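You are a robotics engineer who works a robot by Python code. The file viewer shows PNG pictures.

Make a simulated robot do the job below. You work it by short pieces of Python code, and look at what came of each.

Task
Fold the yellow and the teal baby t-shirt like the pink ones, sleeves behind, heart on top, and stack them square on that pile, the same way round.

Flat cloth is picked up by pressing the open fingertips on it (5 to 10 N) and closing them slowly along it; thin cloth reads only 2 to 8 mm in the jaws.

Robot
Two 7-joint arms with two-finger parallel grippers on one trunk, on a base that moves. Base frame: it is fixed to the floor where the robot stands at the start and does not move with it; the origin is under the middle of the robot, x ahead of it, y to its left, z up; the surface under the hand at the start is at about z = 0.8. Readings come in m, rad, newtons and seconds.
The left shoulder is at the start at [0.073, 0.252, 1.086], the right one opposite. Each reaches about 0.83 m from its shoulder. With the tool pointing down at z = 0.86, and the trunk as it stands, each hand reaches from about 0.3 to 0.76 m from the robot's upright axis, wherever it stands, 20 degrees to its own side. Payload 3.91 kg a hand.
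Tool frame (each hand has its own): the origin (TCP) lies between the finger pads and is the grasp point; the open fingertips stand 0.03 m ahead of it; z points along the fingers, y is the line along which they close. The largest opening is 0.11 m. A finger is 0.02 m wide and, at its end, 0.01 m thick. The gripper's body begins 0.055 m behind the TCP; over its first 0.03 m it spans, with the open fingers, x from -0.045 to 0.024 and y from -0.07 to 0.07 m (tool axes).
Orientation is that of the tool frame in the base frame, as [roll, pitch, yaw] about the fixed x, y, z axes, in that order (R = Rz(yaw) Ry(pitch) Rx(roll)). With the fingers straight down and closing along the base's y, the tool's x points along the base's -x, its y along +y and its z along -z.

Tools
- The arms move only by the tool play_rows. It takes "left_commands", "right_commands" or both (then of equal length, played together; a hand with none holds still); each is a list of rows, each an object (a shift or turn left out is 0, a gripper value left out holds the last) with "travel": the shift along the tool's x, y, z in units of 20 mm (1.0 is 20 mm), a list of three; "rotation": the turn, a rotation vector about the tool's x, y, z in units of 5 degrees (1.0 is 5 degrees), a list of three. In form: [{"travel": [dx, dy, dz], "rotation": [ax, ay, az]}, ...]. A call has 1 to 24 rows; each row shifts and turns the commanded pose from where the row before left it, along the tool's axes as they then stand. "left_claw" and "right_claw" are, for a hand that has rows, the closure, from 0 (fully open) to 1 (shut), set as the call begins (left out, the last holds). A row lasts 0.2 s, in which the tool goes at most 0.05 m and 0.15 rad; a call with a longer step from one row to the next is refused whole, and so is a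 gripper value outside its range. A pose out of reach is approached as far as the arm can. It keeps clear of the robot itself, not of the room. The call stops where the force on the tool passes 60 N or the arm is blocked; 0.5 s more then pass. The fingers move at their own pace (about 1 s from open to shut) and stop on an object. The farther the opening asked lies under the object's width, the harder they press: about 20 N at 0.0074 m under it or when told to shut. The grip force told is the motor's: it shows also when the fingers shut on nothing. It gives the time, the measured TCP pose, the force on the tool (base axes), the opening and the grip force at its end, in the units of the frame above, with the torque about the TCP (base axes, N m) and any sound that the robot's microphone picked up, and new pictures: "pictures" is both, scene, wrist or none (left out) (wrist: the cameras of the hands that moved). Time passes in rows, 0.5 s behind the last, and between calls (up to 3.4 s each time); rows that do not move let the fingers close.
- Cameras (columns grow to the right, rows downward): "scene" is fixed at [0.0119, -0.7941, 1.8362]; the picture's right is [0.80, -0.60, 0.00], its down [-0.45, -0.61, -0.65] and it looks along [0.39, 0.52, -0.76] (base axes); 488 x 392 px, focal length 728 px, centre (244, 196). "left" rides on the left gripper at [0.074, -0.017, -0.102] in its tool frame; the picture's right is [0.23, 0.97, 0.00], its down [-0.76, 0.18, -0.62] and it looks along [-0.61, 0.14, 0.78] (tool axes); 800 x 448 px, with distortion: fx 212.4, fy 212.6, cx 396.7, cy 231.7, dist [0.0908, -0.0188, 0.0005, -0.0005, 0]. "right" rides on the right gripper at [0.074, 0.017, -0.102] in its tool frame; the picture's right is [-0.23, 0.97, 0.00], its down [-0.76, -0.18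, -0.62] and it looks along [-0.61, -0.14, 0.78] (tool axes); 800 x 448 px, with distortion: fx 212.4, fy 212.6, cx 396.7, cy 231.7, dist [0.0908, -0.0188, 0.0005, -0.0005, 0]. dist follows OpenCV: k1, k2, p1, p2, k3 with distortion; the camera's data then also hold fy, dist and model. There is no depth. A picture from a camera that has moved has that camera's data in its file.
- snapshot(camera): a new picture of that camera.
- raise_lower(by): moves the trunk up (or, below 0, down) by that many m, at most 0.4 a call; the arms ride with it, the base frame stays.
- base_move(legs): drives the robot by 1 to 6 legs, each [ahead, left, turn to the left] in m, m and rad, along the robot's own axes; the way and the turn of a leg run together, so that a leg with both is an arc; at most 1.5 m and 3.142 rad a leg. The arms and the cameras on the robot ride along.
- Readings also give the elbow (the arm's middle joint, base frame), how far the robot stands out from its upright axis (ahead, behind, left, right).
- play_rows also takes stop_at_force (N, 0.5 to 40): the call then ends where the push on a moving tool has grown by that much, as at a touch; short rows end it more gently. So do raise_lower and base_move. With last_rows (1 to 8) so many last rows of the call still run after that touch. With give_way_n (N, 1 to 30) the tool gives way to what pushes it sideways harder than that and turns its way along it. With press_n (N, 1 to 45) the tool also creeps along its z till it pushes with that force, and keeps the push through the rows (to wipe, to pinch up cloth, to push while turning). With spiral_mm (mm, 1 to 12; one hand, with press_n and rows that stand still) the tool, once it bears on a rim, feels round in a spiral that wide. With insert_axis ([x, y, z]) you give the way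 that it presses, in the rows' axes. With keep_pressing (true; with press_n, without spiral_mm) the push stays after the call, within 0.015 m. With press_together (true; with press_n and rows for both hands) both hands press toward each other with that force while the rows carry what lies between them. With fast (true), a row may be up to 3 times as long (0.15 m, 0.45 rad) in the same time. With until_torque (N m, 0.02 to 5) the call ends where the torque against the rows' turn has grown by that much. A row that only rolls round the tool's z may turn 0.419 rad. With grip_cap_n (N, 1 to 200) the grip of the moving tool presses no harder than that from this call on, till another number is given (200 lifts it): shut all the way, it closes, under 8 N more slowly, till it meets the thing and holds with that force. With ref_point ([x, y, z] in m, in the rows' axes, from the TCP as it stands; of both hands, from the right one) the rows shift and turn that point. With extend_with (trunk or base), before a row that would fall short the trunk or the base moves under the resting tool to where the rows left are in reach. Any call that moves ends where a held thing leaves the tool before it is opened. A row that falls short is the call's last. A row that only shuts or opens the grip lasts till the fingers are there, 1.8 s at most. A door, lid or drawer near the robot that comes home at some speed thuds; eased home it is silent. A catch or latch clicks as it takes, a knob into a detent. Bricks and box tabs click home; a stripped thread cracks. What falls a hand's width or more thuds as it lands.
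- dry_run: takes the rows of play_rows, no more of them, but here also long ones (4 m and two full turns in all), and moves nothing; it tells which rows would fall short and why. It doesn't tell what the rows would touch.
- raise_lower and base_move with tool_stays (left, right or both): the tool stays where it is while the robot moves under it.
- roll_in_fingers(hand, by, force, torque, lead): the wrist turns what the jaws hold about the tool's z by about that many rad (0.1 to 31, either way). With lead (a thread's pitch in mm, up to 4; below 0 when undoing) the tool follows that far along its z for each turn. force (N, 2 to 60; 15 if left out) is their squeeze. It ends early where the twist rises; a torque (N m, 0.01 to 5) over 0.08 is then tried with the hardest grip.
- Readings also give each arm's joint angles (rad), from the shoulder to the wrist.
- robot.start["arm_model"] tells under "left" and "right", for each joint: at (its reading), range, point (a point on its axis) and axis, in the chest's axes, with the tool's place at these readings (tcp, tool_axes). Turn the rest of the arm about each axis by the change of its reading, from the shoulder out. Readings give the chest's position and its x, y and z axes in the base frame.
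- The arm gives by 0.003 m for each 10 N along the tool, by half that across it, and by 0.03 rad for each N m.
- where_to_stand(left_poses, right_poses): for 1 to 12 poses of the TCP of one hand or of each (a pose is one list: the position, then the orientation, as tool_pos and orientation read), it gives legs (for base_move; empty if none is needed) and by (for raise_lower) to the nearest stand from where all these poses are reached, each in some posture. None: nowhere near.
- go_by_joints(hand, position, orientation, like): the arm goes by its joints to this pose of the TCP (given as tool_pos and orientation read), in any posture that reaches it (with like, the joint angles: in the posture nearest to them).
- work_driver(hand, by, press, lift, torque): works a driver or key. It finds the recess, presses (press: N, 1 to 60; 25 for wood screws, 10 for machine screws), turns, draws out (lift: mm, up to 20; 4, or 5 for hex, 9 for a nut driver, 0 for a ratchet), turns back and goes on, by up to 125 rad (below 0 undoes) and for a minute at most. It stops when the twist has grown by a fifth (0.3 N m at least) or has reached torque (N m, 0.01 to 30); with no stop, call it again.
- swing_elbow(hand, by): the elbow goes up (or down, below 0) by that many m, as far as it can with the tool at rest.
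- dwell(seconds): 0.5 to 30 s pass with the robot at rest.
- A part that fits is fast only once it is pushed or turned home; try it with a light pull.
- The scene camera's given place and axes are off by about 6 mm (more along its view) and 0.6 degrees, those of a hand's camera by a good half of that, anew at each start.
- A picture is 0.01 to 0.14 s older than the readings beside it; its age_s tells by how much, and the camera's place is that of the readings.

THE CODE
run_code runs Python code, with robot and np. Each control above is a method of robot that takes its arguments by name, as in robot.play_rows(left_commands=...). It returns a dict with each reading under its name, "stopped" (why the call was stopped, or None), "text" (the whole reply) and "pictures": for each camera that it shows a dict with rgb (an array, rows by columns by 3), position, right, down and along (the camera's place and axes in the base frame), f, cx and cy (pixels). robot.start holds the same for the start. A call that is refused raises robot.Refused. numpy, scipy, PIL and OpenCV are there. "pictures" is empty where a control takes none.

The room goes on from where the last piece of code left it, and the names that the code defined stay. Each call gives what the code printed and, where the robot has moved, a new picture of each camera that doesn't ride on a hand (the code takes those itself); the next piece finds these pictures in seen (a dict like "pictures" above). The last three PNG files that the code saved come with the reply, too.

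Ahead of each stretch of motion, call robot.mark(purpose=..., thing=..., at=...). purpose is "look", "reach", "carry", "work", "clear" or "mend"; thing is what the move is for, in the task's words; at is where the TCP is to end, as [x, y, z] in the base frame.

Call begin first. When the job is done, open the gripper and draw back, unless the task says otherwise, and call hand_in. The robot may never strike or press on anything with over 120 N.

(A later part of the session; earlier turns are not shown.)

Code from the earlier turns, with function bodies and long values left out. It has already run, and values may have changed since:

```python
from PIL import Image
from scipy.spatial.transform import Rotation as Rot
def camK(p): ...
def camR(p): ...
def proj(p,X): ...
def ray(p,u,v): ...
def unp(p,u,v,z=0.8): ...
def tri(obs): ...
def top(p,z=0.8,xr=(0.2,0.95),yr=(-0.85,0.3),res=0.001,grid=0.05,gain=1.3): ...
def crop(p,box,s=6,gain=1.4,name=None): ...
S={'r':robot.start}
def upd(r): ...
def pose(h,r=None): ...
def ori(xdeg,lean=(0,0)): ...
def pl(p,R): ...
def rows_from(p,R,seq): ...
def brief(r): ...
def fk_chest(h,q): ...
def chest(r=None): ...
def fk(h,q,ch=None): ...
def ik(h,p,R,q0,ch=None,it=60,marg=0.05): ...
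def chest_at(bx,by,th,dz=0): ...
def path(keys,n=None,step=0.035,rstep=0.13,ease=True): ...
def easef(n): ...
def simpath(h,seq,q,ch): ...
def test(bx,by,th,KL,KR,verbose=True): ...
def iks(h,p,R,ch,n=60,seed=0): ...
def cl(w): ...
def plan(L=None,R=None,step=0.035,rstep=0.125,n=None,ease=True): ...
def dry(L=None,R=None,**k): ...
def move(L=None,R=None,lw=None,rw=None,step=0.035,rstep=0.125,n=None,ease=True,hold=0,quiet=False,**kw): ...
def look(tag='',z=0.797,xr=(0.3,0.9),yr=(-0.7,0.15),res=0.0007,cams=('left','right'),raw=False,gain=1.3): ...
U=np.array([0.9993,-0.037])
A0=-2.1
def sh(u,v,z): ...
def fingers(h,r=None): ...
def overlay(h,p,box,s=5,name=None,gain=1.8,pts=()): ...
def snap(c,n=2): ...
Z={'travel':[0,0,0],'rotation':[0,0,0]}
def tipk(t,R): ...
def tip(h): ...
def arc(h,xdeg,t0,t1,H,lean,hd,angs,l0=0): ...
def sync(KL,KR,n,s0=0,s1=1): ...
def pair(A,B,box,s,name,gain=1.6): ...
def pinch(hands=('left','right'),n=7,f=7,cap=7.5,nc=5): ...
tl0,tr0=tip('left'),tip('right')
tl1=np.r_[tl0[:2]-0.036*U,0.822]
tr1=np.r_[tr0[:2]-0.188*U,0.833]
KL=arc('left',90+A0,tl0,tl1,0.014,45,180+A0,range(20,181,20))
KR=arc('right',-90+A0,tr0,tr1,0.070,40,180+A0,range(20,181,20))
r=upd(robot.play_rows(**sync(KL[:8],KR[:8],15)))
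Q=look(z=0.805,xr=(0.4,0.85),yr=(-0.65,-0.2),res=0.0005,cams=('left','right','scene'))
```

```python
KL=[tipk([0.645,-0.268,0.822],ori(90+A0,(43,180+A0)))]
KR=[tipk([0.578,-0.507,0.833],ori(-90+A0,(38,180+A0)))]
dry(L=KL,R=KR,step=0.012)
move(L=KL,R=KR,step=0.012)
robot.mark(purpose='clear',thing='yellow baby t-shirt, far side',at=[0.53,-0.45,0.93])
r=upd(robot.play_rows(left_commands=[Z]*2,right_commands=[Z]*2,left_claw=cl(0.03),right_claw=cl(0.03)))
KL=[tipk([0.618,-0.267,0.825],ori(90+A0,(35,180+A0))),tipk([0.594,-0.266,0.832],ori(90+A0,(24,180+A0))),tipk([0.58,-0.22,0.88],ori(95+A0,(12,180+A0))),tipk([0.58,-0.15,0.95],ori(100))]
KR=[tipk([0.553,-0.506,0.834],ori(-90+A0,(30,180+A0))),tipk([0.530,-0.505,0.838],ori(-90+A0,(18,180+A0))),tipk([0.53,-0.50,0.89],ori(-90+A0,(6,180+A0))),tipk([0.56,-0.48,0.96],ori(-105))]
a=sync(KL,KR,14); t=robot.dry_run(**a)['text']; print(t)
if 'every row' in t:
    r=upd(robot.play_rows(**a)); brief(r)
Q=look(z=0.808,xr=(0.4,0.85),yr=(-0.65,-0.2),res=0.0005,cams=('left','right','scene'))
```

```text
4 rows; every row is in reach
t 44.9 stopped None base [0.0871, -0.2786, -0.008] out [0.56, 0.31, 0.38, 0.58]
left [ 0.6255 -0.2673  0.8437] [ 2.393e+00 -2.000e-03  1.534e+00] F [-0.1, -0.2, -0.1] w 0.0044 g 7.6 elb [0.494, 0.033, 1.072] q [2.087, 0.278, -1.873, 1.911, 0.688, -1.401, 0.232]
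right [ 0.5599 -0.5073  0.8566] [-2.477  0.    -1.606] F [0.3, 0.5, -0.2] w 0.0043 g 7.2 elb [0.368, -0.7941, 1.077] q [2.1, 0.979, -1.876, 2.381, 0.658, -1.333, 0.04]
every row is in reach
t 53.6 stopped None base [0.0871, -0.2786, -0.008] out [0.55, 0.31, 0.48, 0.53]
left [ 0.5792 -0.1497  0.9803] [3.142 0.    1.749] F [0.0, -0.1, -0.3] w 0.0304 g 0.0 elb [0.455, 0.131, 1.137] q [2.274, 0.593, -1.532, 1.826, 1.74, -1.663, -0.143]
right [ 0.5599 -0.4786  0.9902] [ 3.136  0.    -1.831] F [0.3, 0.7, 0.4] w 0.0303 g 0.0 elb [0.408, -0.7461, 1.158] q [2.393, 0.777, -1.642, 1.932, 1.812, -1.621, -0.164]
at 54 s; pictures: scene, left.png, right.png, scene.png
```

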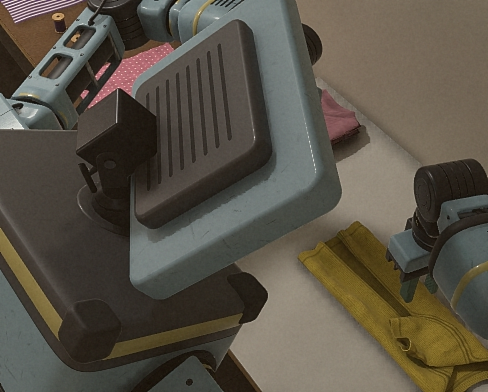

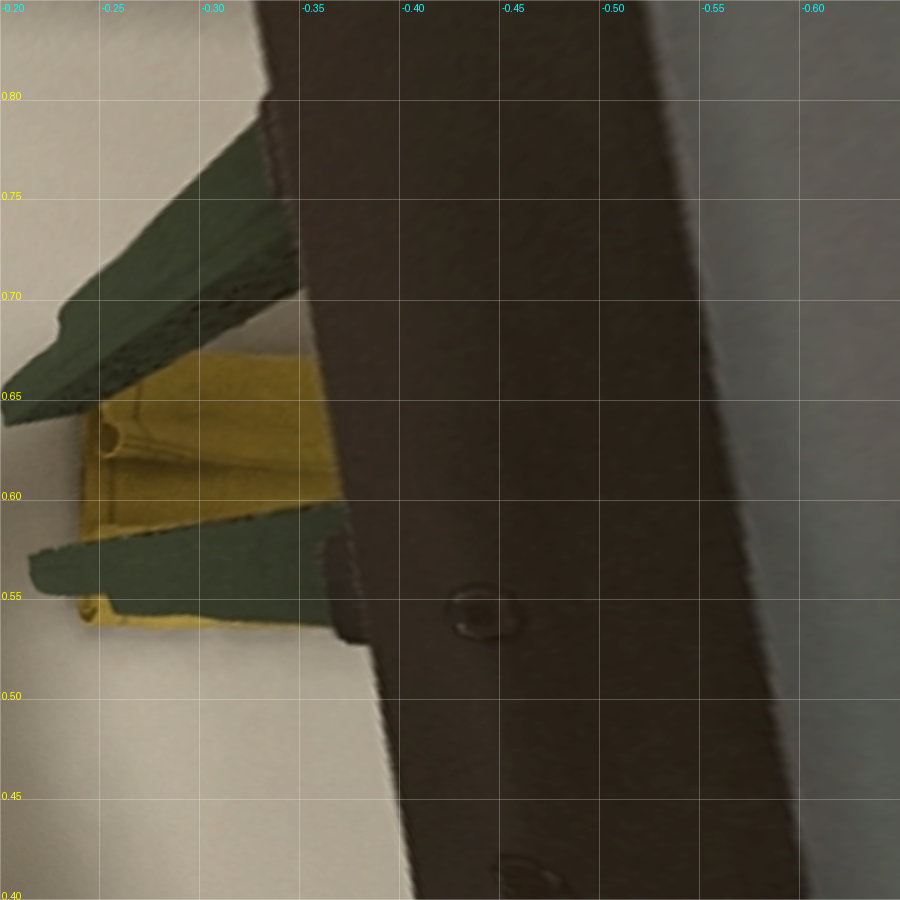

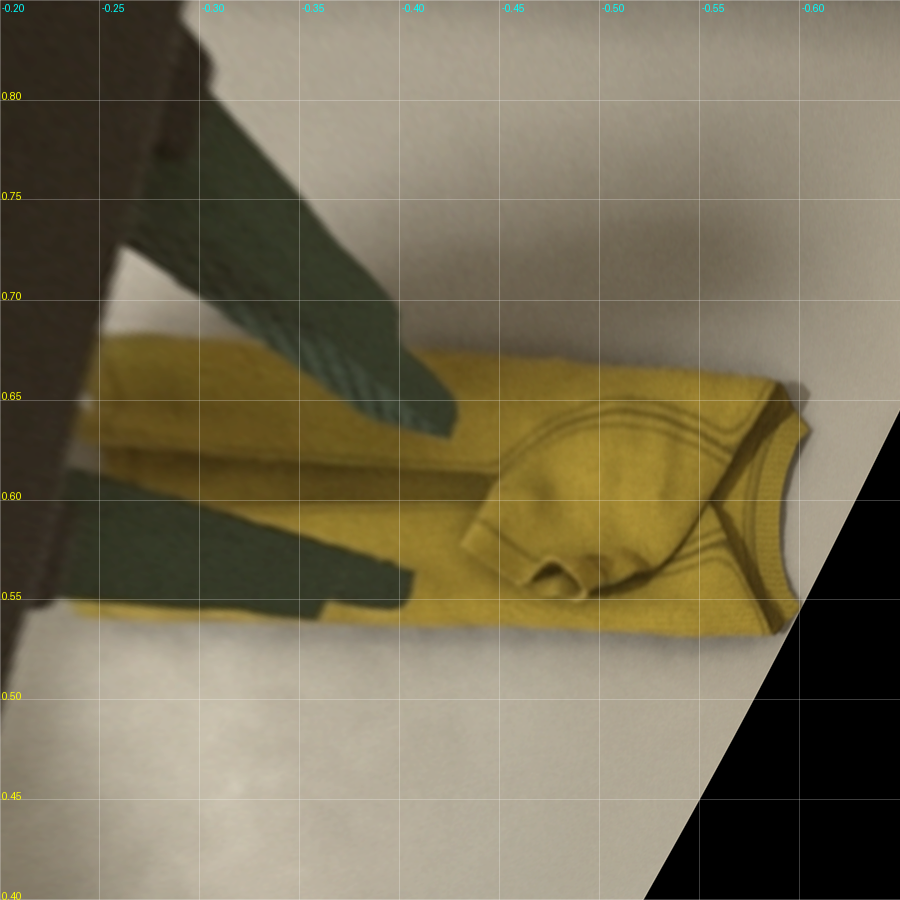

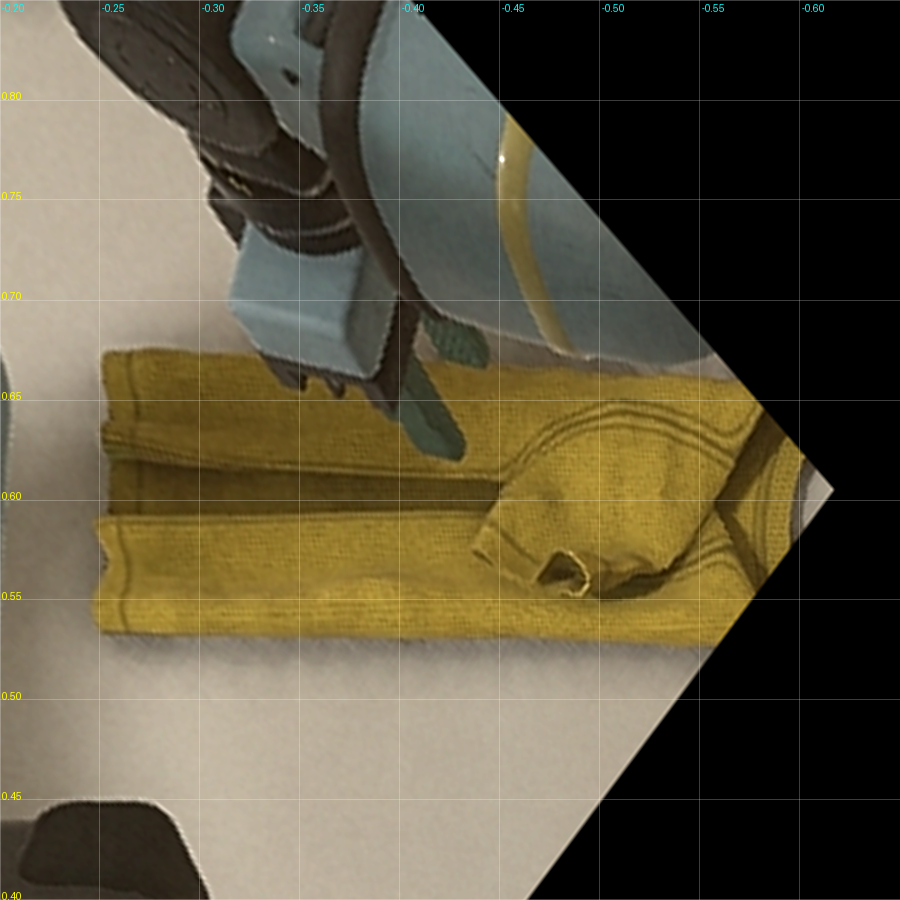

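```python
def pairk(c,hd,sp,fl,out=(15,15)):
    """c: middle of the two fingertips; hd: heading from the right hand to the left; sp: spacing; fl: lean of both toward heading hd+90"""
    e=np.array([np.cos(np.radians(hd)),np.sin(np.radians(hd)),0]); K=[]
    Rf=Rot.from_rotvec(-e*np.radians(fl))
    for s,xd,o in [(1,hd,out[0]),(-1,hd+180,out[1])]:
        K.append(tipk(np.array(c)+s*e*sp/2,Rf*ori(xd,(o,xd))))
    return K
def segd(a,b,c,d):
    t=np.linspace(0,1,15)[:,None]; return np.linalg.norm((a+(b-a)*t)[:,None]-(c+(d-c)*t)[None],axis=-1).min()
def test2(bx,by,th,KK,q0=None):
    ch=chest_at(bx,by,np.radians(th)); q={h:np.array(S['r'][h+'_joint angles']) for h in ['left','right']} if q0 is None else dict(q0)
    cur={}
    for h in q: p,R,_,_=fk(h,q[h],ch); cur[h]=(p,Rot.from_matrix(R))
    for K in KK:
        pt={};s=''
        for h,k in zip(['left','right'],K):
            f,tot=path([cur[h],k]); o=simpath(h,[f(t) for t in np.linspace(0,1,int(tot)+3)[1:]],q[h],ch); q[h]=o[-1][0]; cur[h]=k; pt[h]=o[-1][2]
            s+=f" {h[0]} {np.round(k[0],2)} e{max(x[1] for x in o):.3f} {q[h].round(1)} elb{pt[h][3].round(2)}\n"
        print(s,'   arm gap %.3f'%segd(pt['left'][3],pt['left'][5],pt['right'][3],pt['right'][5]))
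    return q
H=178
KK=[pairk([0.608,-0.265,0.90],H,0.09,0),pairk([0.608,-0.265,0.803],H,0.09,0),pairk([0.61,-0.18,0.94],H,0.09,15),pairk([0.605,-0.38,0.835],H,0.09,30),pairk([0.605,-0.43,0.84],H,0.09,10),pairk([0.605,-0.25,0.81],H,0.09,0),pairk([0.62,-0.2,1.04],H-20,0.09,0)]
print(KK[3][0][1].apply([0,0,1]))
_=test2(0.13,-0.32,0,KK)
```

```text
[ 0.27551654  0.47363605 -0.8365163 ]
 l [ 0.56 -0.26  0.93] e0.000 [ 2.3  0.4 -1.6  2.2  1.4 -1.5  1.7] elb[0.52 0.05 1.13]
 r [ 0.66 -0.27  0.93] e0.000 [ 2.1 -0.1 -1.5  1.   1.8 -1.7 -2. ] elb[ 0.54 -0.52  1.1 ]
    arm gap 0.172
 l [ 0.56 -0.26  0.83] e0.000 [ 2.1  0.4 -1.8  2.1  1.2 -1.4  1.7] elb[0.52 0.04 1.08]
 r [ 0.66 -0.27  0.83] e0.000 [ 2.  -0.1 -1.6  1.   1.7 -1.6 -2.1] elb[ 0.53 -0.52  1.05]
    arm gap 0.171
 l [ 0.56 -0.19  0.97] e0.000 [ 2.4  0.5 -1.7  2.2  1.5 -1.7  1.6] elb[0.5  0.08 1.17]
 r [ 0.66 -0.19  0.97] e0.000 [ 2.2 -0.2 -1.4  0.9  1.9 -1.6 -2.1] elb[ 0.53 -0.48  1.11]
    arm gap 0.169
 l [ 0.55 -0.39  0.86] e0.000 [ 2.2 -0.3 -1.9  1.5  1.5 -1.8  1.6] elb[ 0.52 -0.19  1.11]
 r [ 0.66 -0.4   0.86] e0.000 [ 1.8  0.5 -1.4  1.5  1.9 -1.4 -2.3] elb[ 0.5  -0.72  1.01]
    arm gap 0.156
 l [ 0.55 -0.43  0.87] e0.000 [ 2.2 -0.2 -1.7  1.6  1.4 -1.6  1.7] elb[ 0.53 -0.16  1.1 ]
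 r [ 0.66 -0.44  0.87] e0.000 [ 2.   0.5 -1.5  1.5  1.8 -1.6 -2.2] elb[ 0.51 -0.71  1.05]
    arm gap 0.162
 l [ 0.55 -0.25  0.84] e0.000 [ 2.1  0.5 -1.8  2.2  1.2 -1.4  1.7] elb[0.52 0.05 1.09]
 r [ 0.66 -0.25  0.84] e0.000 [ 2.  -0.1 -1.6  0.9  1.7 -1.6 -2. ] elb[ 0.53 -0.51  1.05]
    arm gap 0.172
 l [ 0.57 -0.18  1.07] e0.000 [ 2.5  0.7 -1.5  2.1  1.8 -1.6  1. ] elb[0.45 0.13 1.2 ]
 r [ 0.67 -0.22  1.07] e0.000 [ 2.4 -0.3 -1.4  0.6  1.9 -1.9 -1.8] elb[ 0.51 -0.45  1.17]
    arm gap 0.190
at 54 s; pictures: none, as the robot has not moved
```

```python
def drykeys(KK,d=(0,0,0),sub=3):
    seq={'left':[],'right':[]}
    for i,h in enumerate(['left','right']):
        cur=pose(h)
        for K in KK:
            k=(K[i][0]+np.array(d),K[i][1]); f,_=path([cur,k])
            seq[h]+=[f(t) for t in np.linspace(0,1,sub+1)[1:]]; cur=k
    r=robot.dry_run(**{h+'_commands':rows_from(*pose(h),seq[h]) for h in seq}); print(r['text'])
drykeys(KK,(-0.043,0.041,0))
```

```text
right hand would fall short: row 21 (row 21: the arm would meet the robot's body; short by 0.057 m and 0.087 rad; no clear posture reaches the last pose from here; it does with the base 0.071 m ahead and 0.071 to the left; with extend_with the robot looks for a place from which the rows are in reach)
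at 54 s; pictures: scene
```

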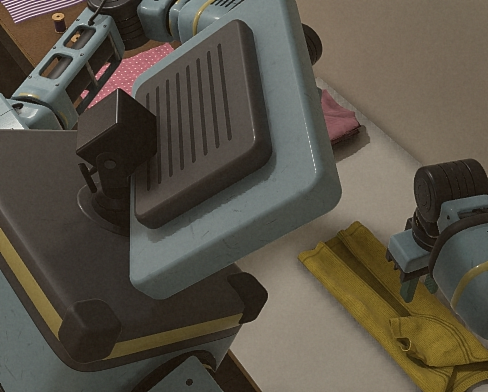

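```python
robot.mark(purpose='reach',thing='yellow baby t-shirt, hem',at=[0.66,-0.267,0.84])
r=upd(robot.base_move(legs=[[0.043,-0.041,0]])); brief(r)
K=pairk([0.607,-0.267,0.87],H,0.088,0,(13,13))
KL=[((pose('left')[0]+K[0][0])/2+[-0.02,0.01,0.01],ori(140,(7,178))),K[0]]
KR=[((pose('right')[0]+K[1][0])/2+[0.03,0,0.02],ori(-54,(7,0))),K[1]]
a=sync(KL,KR,18); t=robot.dry_run(**a)['text']; print(t)
if 'every row' in t:
    r=upd(robot.play_rows(**a,left_claw=cl(0.034),right_claw=cl(0.034))); brief(r)
Q=look(z=0.810,xr=(0.5,0.72),yr=(-0.4,-0.18),res=0.0003)
```

```text
t 55.0 stopped None base [0.1332, -0.321, -0.007] out [0.55, 0.31, 0.47, 0.53]
left [ 0.6209 -0.1911  0.9798] [ 3.142e+00 -2.000e-03  1.749e+00] F [0.0, 0.0, -0.1] w 0.0304 g 0.0 elb [0.4969, 0.0891, 1.1368] q [2.274, 0.592, -1.532, 1.826, 1.738, -1.663, -0.141]
right [ 0.6017 -0.5202  0.9896] [ 3.138  0.    -1.831] F [0.1, 0.2, 0.1] w 0.0303 g 0.1 elb [0.4489, -0.787, 1.158] q [2.393, 0.778, -1.642, 1.934, 1.81, -1.62, -0.164]
every row is in reach
t 59.0 stopped None base [0.1334, -0.3212, -0.007] out [0.65, 0.31, 0.43, 0.31]
left [ 0.5554 -0.2654  0.8991] [-3.14   0.23   3.107] F [0.0, 0.2, 0.0] w 0.0343 g 0.1 elb [0.52, 0.044, 1.1102] q [2.187, 0.443, -1.662, 2.135, 1.372, -1.504, 1.679]
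right [ 0.6569 -0.2682  0.8995] [ 3.142  0.223 -0.037] F [-0.1, 0.4, 0.0] w 0.0343 g 0.0 elb [0.5338, -0.531, 1.0862] q [2.101, -0.045, -1.571, 1.066, 1.772, -1.662, -1.991]
at 59 s; pictures: scene, left.png, right.png
```

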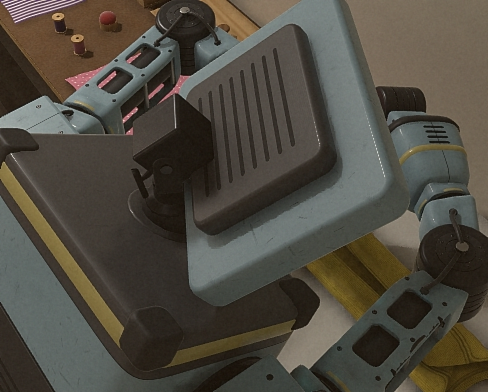

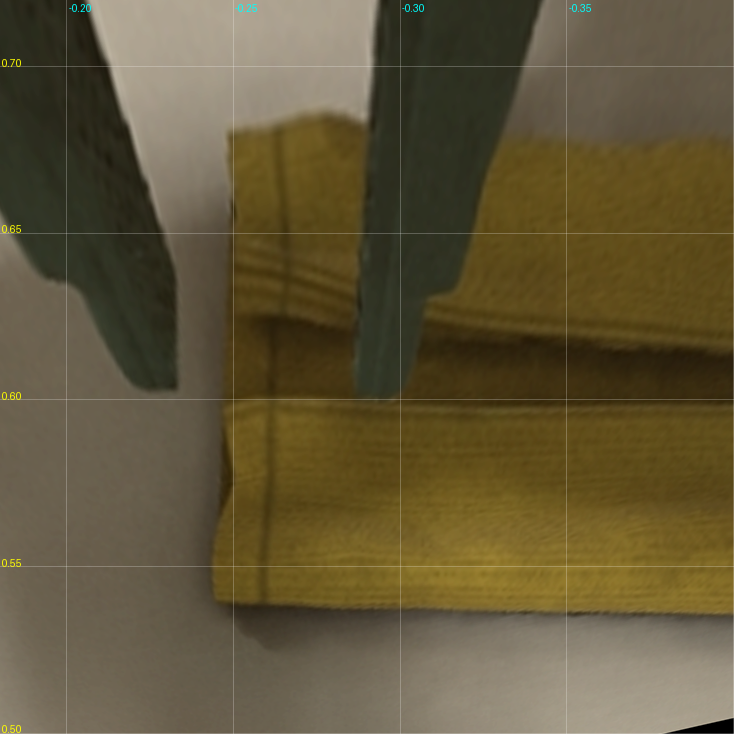

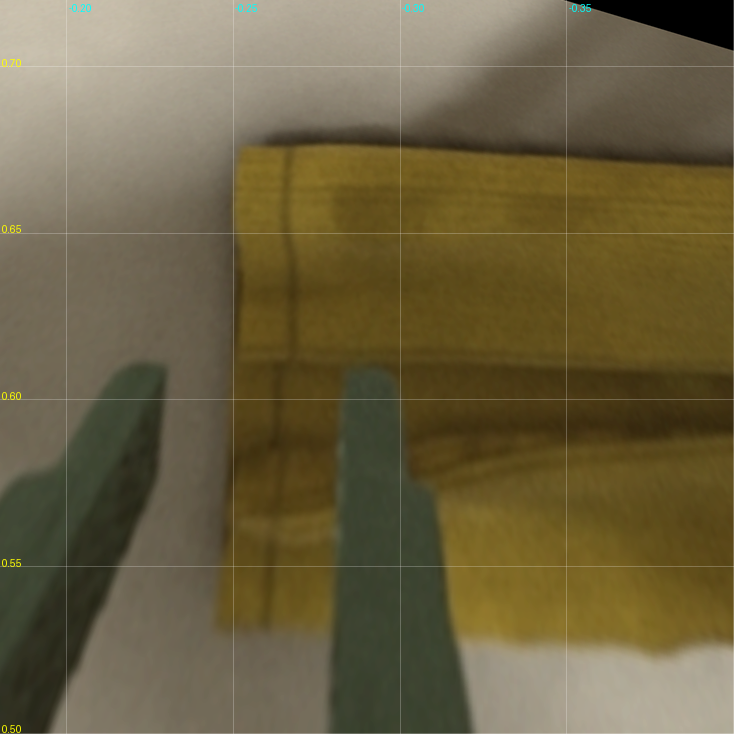

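```python
K=pairk([0.607,-0.271,0.814],176.5,0.09,0,(13,13))
move(L=[K[0]],R=[K[1]],step=0.02)
robot.mark(purpose='work',thing='yellow baby t-shirt, pinch hem',at=[0.659,-0.274,0.835])
pinch(n=8,f=8)
Q={c:snap(c,1) for c in ['left','right']}
overlay('left',Q['left'],(230,60,560,280),4,'a.png',gain=2.2)
overlay('right',Q['right'],(230,60,560,280),4,'b.png',gain=2.2)
```

```text
t 60.4 stopped None base [0.1334, -0.3212, -0.007] out [0.65, 0.31, 0.42, 0.31]
left [ 0.5559 -0.2678  0.8434] [3.138 0.223 3.082] F [-0.2, 0.0, 0.1] w 0.0343 g 0.1 elb [0.523, 0.038, 1.079] q [2.096, 0.424, -1.752, 2.107, 1.243, -1.44, 1.674]
right [ 0.6589 -0.2743  0.8441] [ 3.14   0.227 -0.059] F [-0.1, 0.4, 0.3] w 0.0343 g 0.1 elb [0.533, -0.5331, 1.0579] q [2.021, -0.038, -1.628, 1.052, 1.73, -1.58, -2.002]
t 62.3 stopped None base [0.1334, -0.3212, -0.007] out [0.64, 0.31, 0.42, 0.31]
left [ 0.5578 -0.2684  0.8344] [3.136 0.225 3.082] F [-1.5, -0.2, 9.2] w 0.0343 g 0.1 elb [0.5231, 0.037, 1.0732] q [2.077, 0.421, -1.763, 2.091, 1.22, -1.431, 1.667]
right [ 0.6571 -0.274   0.8374] [-3.142  0.221 -0.061] F [1.5, -0.4, 7.6] w 0.0342 g 0.1 elb [0.5331, -0.5339, 1.0529] q [2.009, -0.035, -1.63, 1.061, 1.717, -1.566, -1.997]
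t 65.9 stopped None base [0.1334, -0.3212, -0.007] out [0.64, 0.31, 0.42, 0.31]
left [ 0.5582 -0.2685  0.8349] [3.14 0.23 3.08] F [0.4, 0.7, 6.3] w 0.007 g 12.4 elb [0.523, 0.038, 1.0721] q [2.075, 0.424, -1.758, 2.094, 1.215, -1.431, 1.665]
right [ 0.6567 -0.274   0.8376] [-3.141  0.227 -0.061] F [0.1, -0.1, 8.7] w 0.0097 g 6.7 elb [0.5331, -0.534, 1.0521] q [2.005, -0.035, -1.623, 1.059, 1.716, -1.573, -1.998]
at 66 s; pictures: scene, a.png, b.png
```

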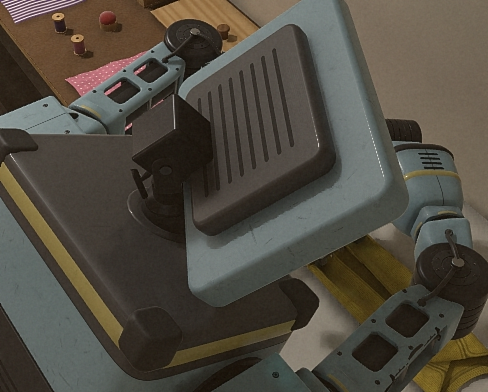

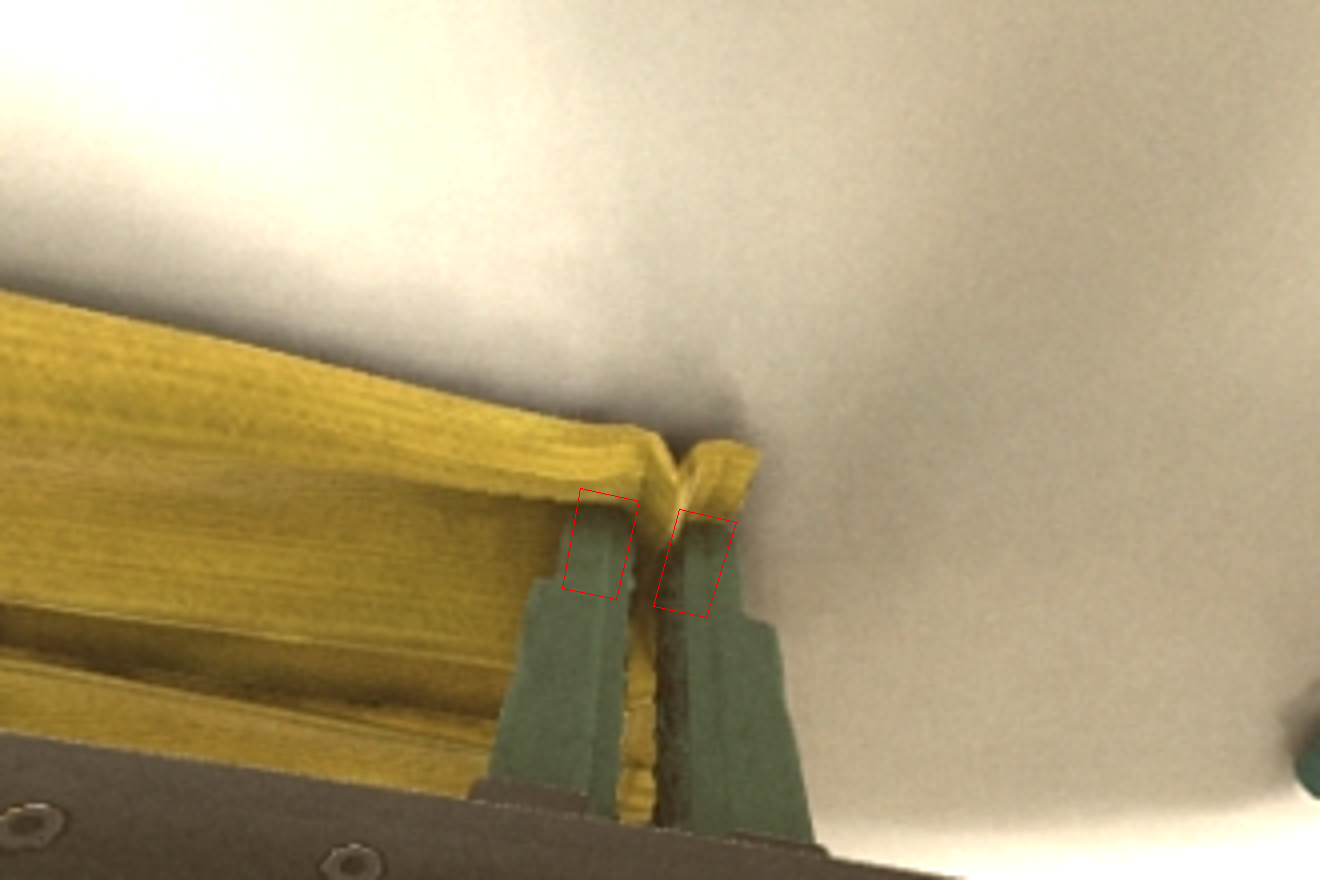

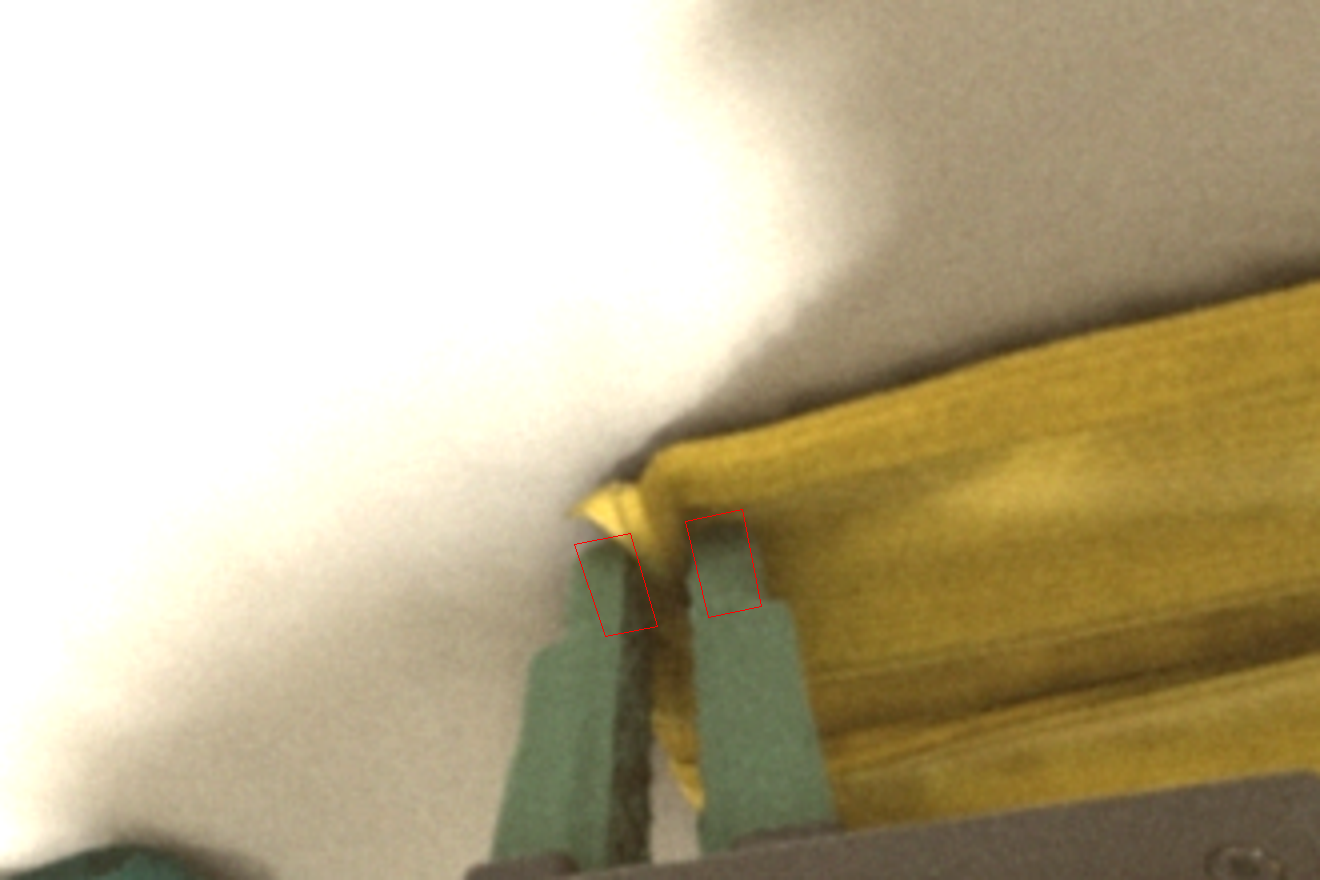

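```python
def ky(y,h,fl,hd=177,sp=0.09,x0=0.607): return pairk([x0+0.037*(y+0.271),y,0.805+h],hd,sp,fl,(13,13))
KK=[ky(-0.25,0.02,0),ky(-0.215,0.05,3),ky(-0.19,0.09,8),ky(-0.215,0.115,13),ky(-0.27,0.125,19),ky(-0.33,0.11,25),ky(-0.37,0.08,30)]
a=sync([k[0] for k in KK],[k[1] for k in KK],18); t=robot.dry_run(**a)['text']; print(t)
robot.mark(purpose='work',thing='fold the yellow baby t-shirt in half',at=[0.655,-0.42,0.865])
if 'every row' in t:
    r=upd(robot.play_rows(**a,grip_cap_n=12)); brief(r)
Q={c:snap(c,2) for c in ['left','right']}
crop(Q['left'],(100,0,700,300),2,gain=2,name='a.png')
crop(Q['right'],(100,0,700,300),2,gain=2,name='b.png')
a=top(Q['left'],z=0.808,xr=(0.5,0.72),yr=(-0.55,-0.2),res=0.0005,gain=2); b=top(Q['right'],z=0.808,xr=(0.5,0.72),yr=(-0.55,-0.2),res=0.0005,gain=2)
def hcat(ims,name):
    im=Image.new('RGB',(sum(i.width for i in ims),max(i.height for i in ims))); x=0
    for i in ims: im.paste(i,(x,0)); x+=i.width
    im.save(name)
hcat([a,b],'c.png')
```

```text
every row is in reach
t 69.9 stopped None base [0.1334, -0.3212, -0.007] out [0.64, 0.31, 0.32, 0.47]
left [ 0.5518 -0.3819  0.9066] [2.606 0.192 2.971] F [-0.2, 0.1, -0.4] w 0.0061 g 10.7 elb [0.5211, -0.1718, 1.135] q [2.283, -0.216, -1.784, 1.541, 1.573, -1.866, 1.602]
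right [ 0.6549 -0.3875  0.9063] [-2.607  0.196  0.063] F [-0.4, 0.4, 0.1] w 0.0066 g 10.8 elb [0.4991, -0.72, 1.0329] q [1.906, 0.532, -1.333, 1.555, 1.861, -1.377, -2.183]
at 70 s; pictures: scene, a.png, b.png, c.png
```

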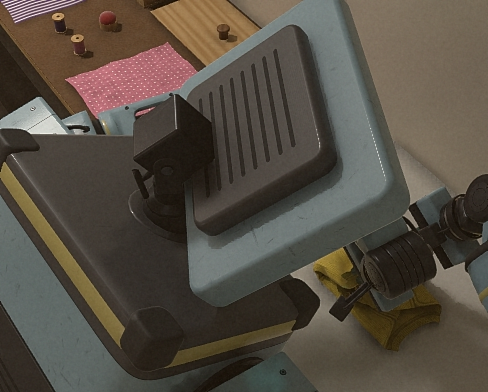

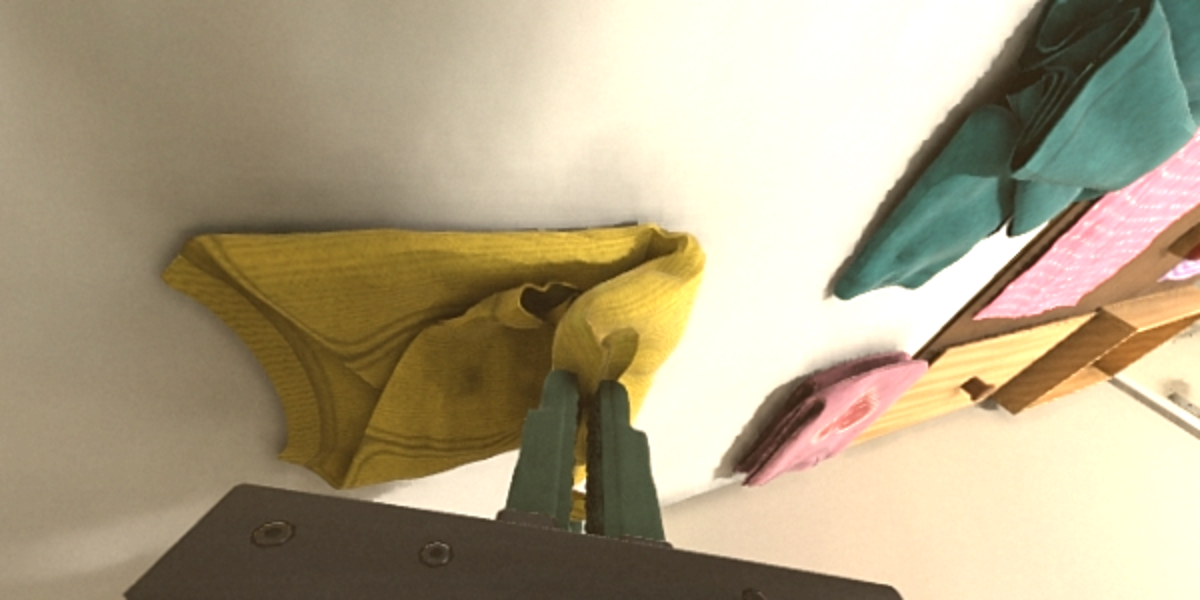

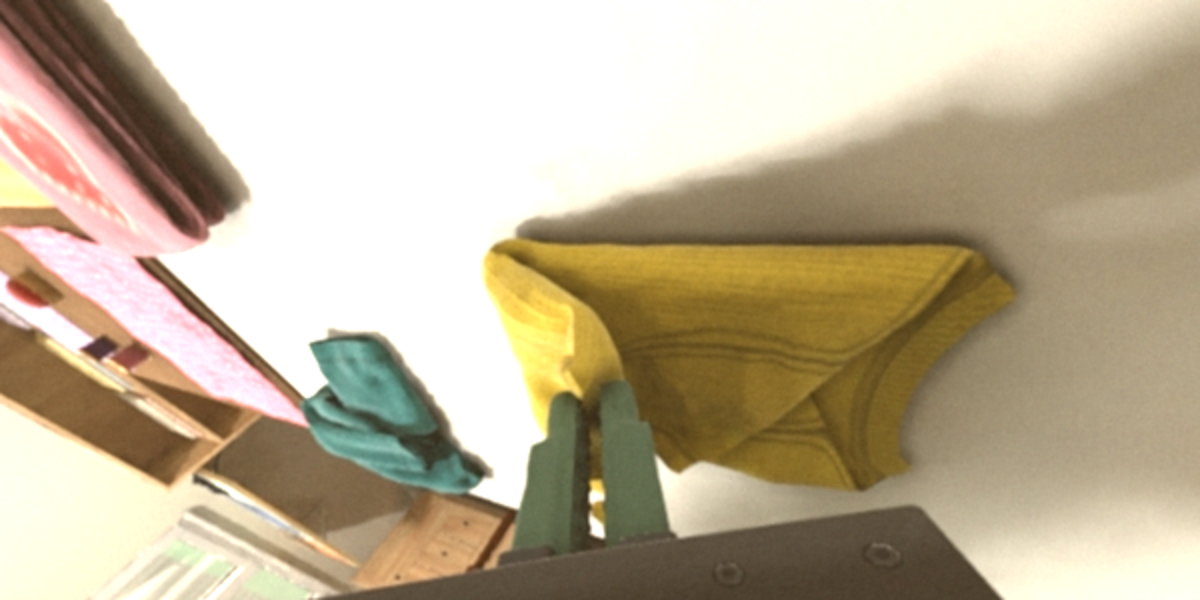

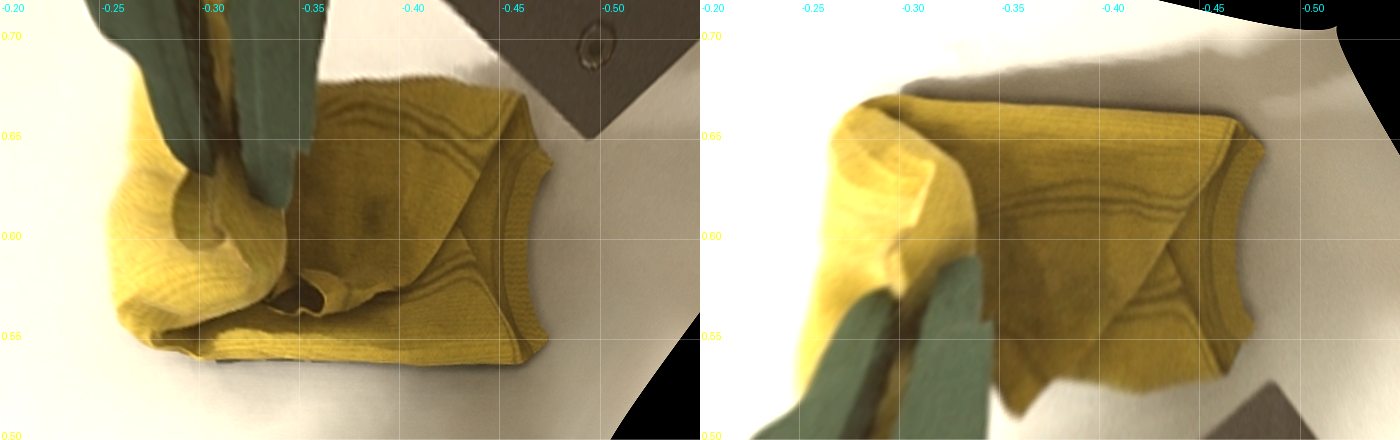

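```python
KK=[ky(-0.405,0.055,30,x0=0.606),ky(-0.428,0.032,30,x0=0.606)]
a=sync([k[0] for k in KK],[k[1] for k in KK],6); t=robot.dry_run(**a)['text']; print(t)
KK2=[ky(-0.455,0.032,22,x0=0.606),ky(-0.482,0.036,12,x0=0.606),ky(-0.48,0.08,5,x0=0.606),ky(-0.40,0.12,0,x0=0.606)]
drykeys(KK+KK2)
if 'every row' in t:
    r=upd(robot.play_rows(**a)); brief(r)
Q={c:snap(c,2) for c in ['left','right']}
crop(Q['left'],(100,0,700,300),2,gain=2,name='a.png')
crop(Q['right'],(100,0,700,300),2,gain=2,name='b.png')
hcat([top(Q[c],z=0.812,xr=(0.5,0.72),yr=(-0.55,-0.2),res=0.0005,gain=2) for c in Q],'c.png')
```

```text
left hand would fall short: row 2, 3, 4, 5, 6 (row 2: the arm would meet the robot's body; short by 0.005 m and 0.0 rad; no clear posture reaches the last pose from here; it does with the base -0.071 m ahead and -0.071 to the left; it does with the tool turned by [-0.262, 0.035, -0.052] rad about the base axes; with extend_with the robot looks for a place from which the rows are in reach)
left hand would fall short: row 2, 3, 4, 5, 6 (row 2: the arm would meet the robot's body; short by 0.005 m and 0.0 rad; another posture of the arm reaches the last pose; with extend_with the robot looks for a place from which the rows are in reach)
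at 70 s; pictures: scene, a.png, b.png, c.png
```

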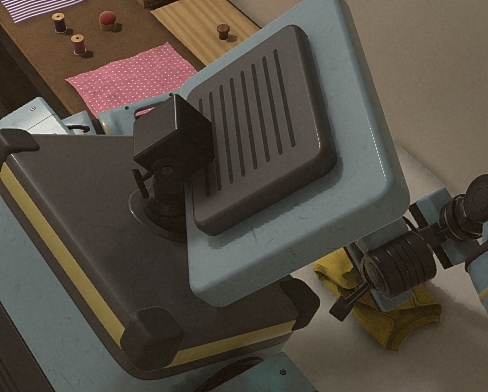

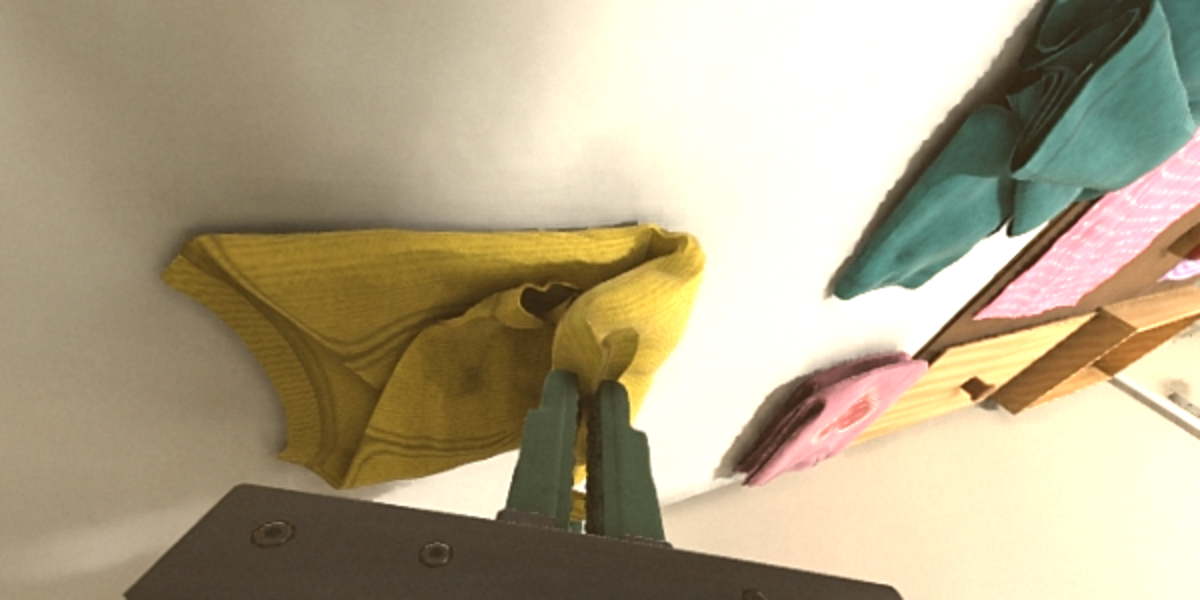

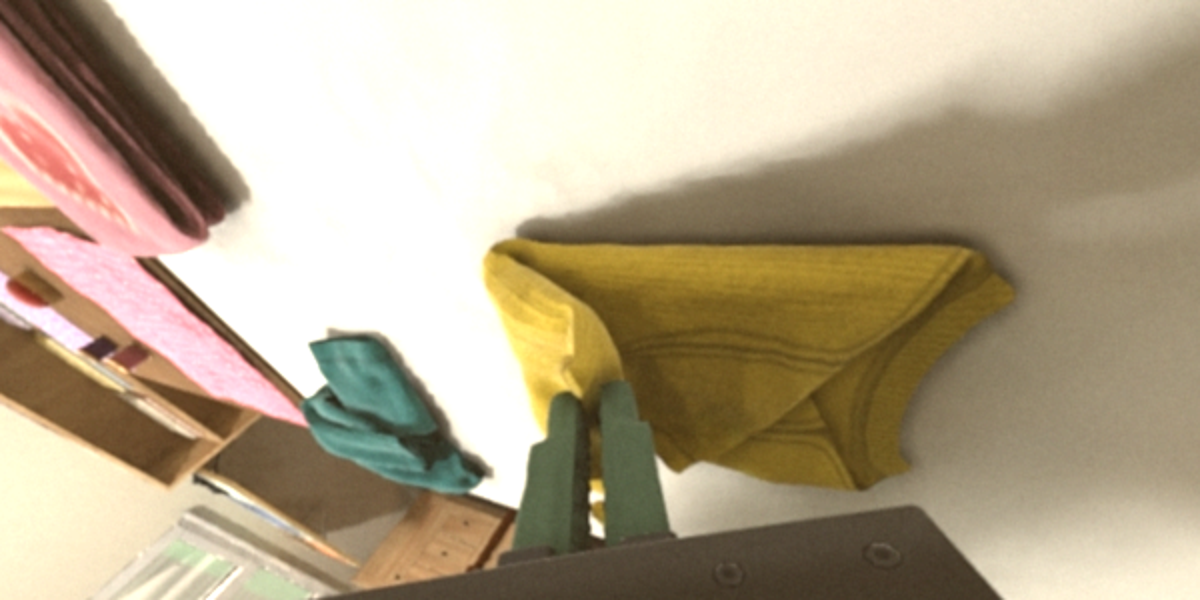

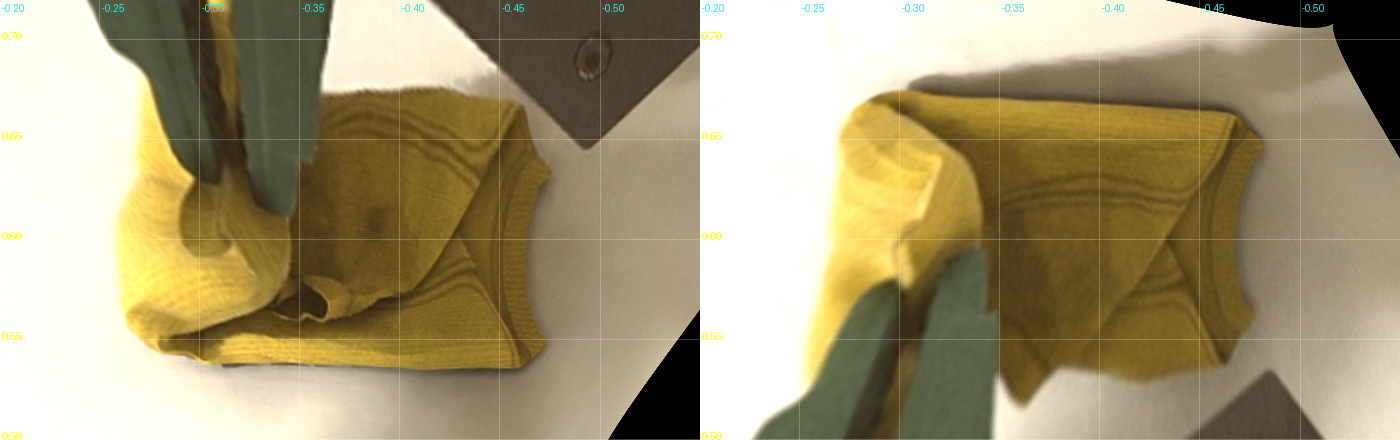

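```python
r=upd(robot.base_move(legs=[[-0.005,-0.045,0]])); brief(r)
KK=[ky(-0.424,0.055,27,x0=0.606),ky(-0.428,0.032,27,x0=0.606)]
a=sync([k[0] for k in KK],[k[1] for k in KK],5); t=robot.dry_run(**a)['text']; print(t)
KK2=[ky(-0.455,0.032,19,x0=0.606),ky(-0.482,0.036,10,x0=0.606),ky(-0.48,0.08,5,x0=0.606),ky(-0.40,0.12,0,x0=0.606)]
drykeys(KK+KK2)
if 'every row' in t:
    r=upd(robot.play_rows(**a)); brief(r)
Q={c:snap(c,2) for c in ['left','right']}
crop(Q['left'],(100,0,700,300),2,gain=2,name='a.png')
crop(Q['right'],(100,0,700,300),2,gain=2,name='b.png')
hcat([top(Q[c],z=0.812,xr=(0.5,0.72),yr=(-0.55,-0.2),res=0.0005,gain=2) for c in Q],'c.png')
```

```text
t 71.3 stopped None base [0.1244, -0.3642, -0.008] out [0.64, 0.31, 0.32, 0.47]
left [ 0.5455 -0.4262  0.9069] [2.606 0.192 2.971] F [0.1, 0.2, 0.1] w 0.0061 g 11.2 elb [0.516, -0.216, 1.1361] q [2.283, -0.213, -1.784, 1.546, 1.574, -1.866, 1.604]
right [ 0.6488 -0.4326  0.9064] [-2.609  0.196  0.062] F [-0.5, 0.7, 0.1] w 0.0066 g 10.5 elb [0.4929, -0.764, 1.0328] q [1.906, 0.532, -1.333, 1.557, 1.861, -1.379, -2.183]
every row is in reach
every row is in reach
t 72.7 stopped None base [0.1244, -0.3644, -0.008] out [0.64, 0.31, 0.32, 0.47]
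left [ 0.5482 -0.4383  0.8626] [2.661 0.199 2.981] F [0.1, 0.2, 0.1] w 0.0061 g 10.7 elb [0.517, -0.2221, 1.1072] q [2.199, -0.232, -1.829, 1.51, 1.496, -1.782, 1.618]
right [ 0.6513 -0.4439  0.8629] [-2.658  0.202  0.052] F [-0.8, 0.3, -0.1] w 0.0066 g 11.3 elb [0.4892, -0.765, 1.0151] q [1.85, 0.534, -1.365, 1.531, 1.798, -1.367, -2.218]
at 73 s; pictures: scene, a.png, b.png, c.png
```

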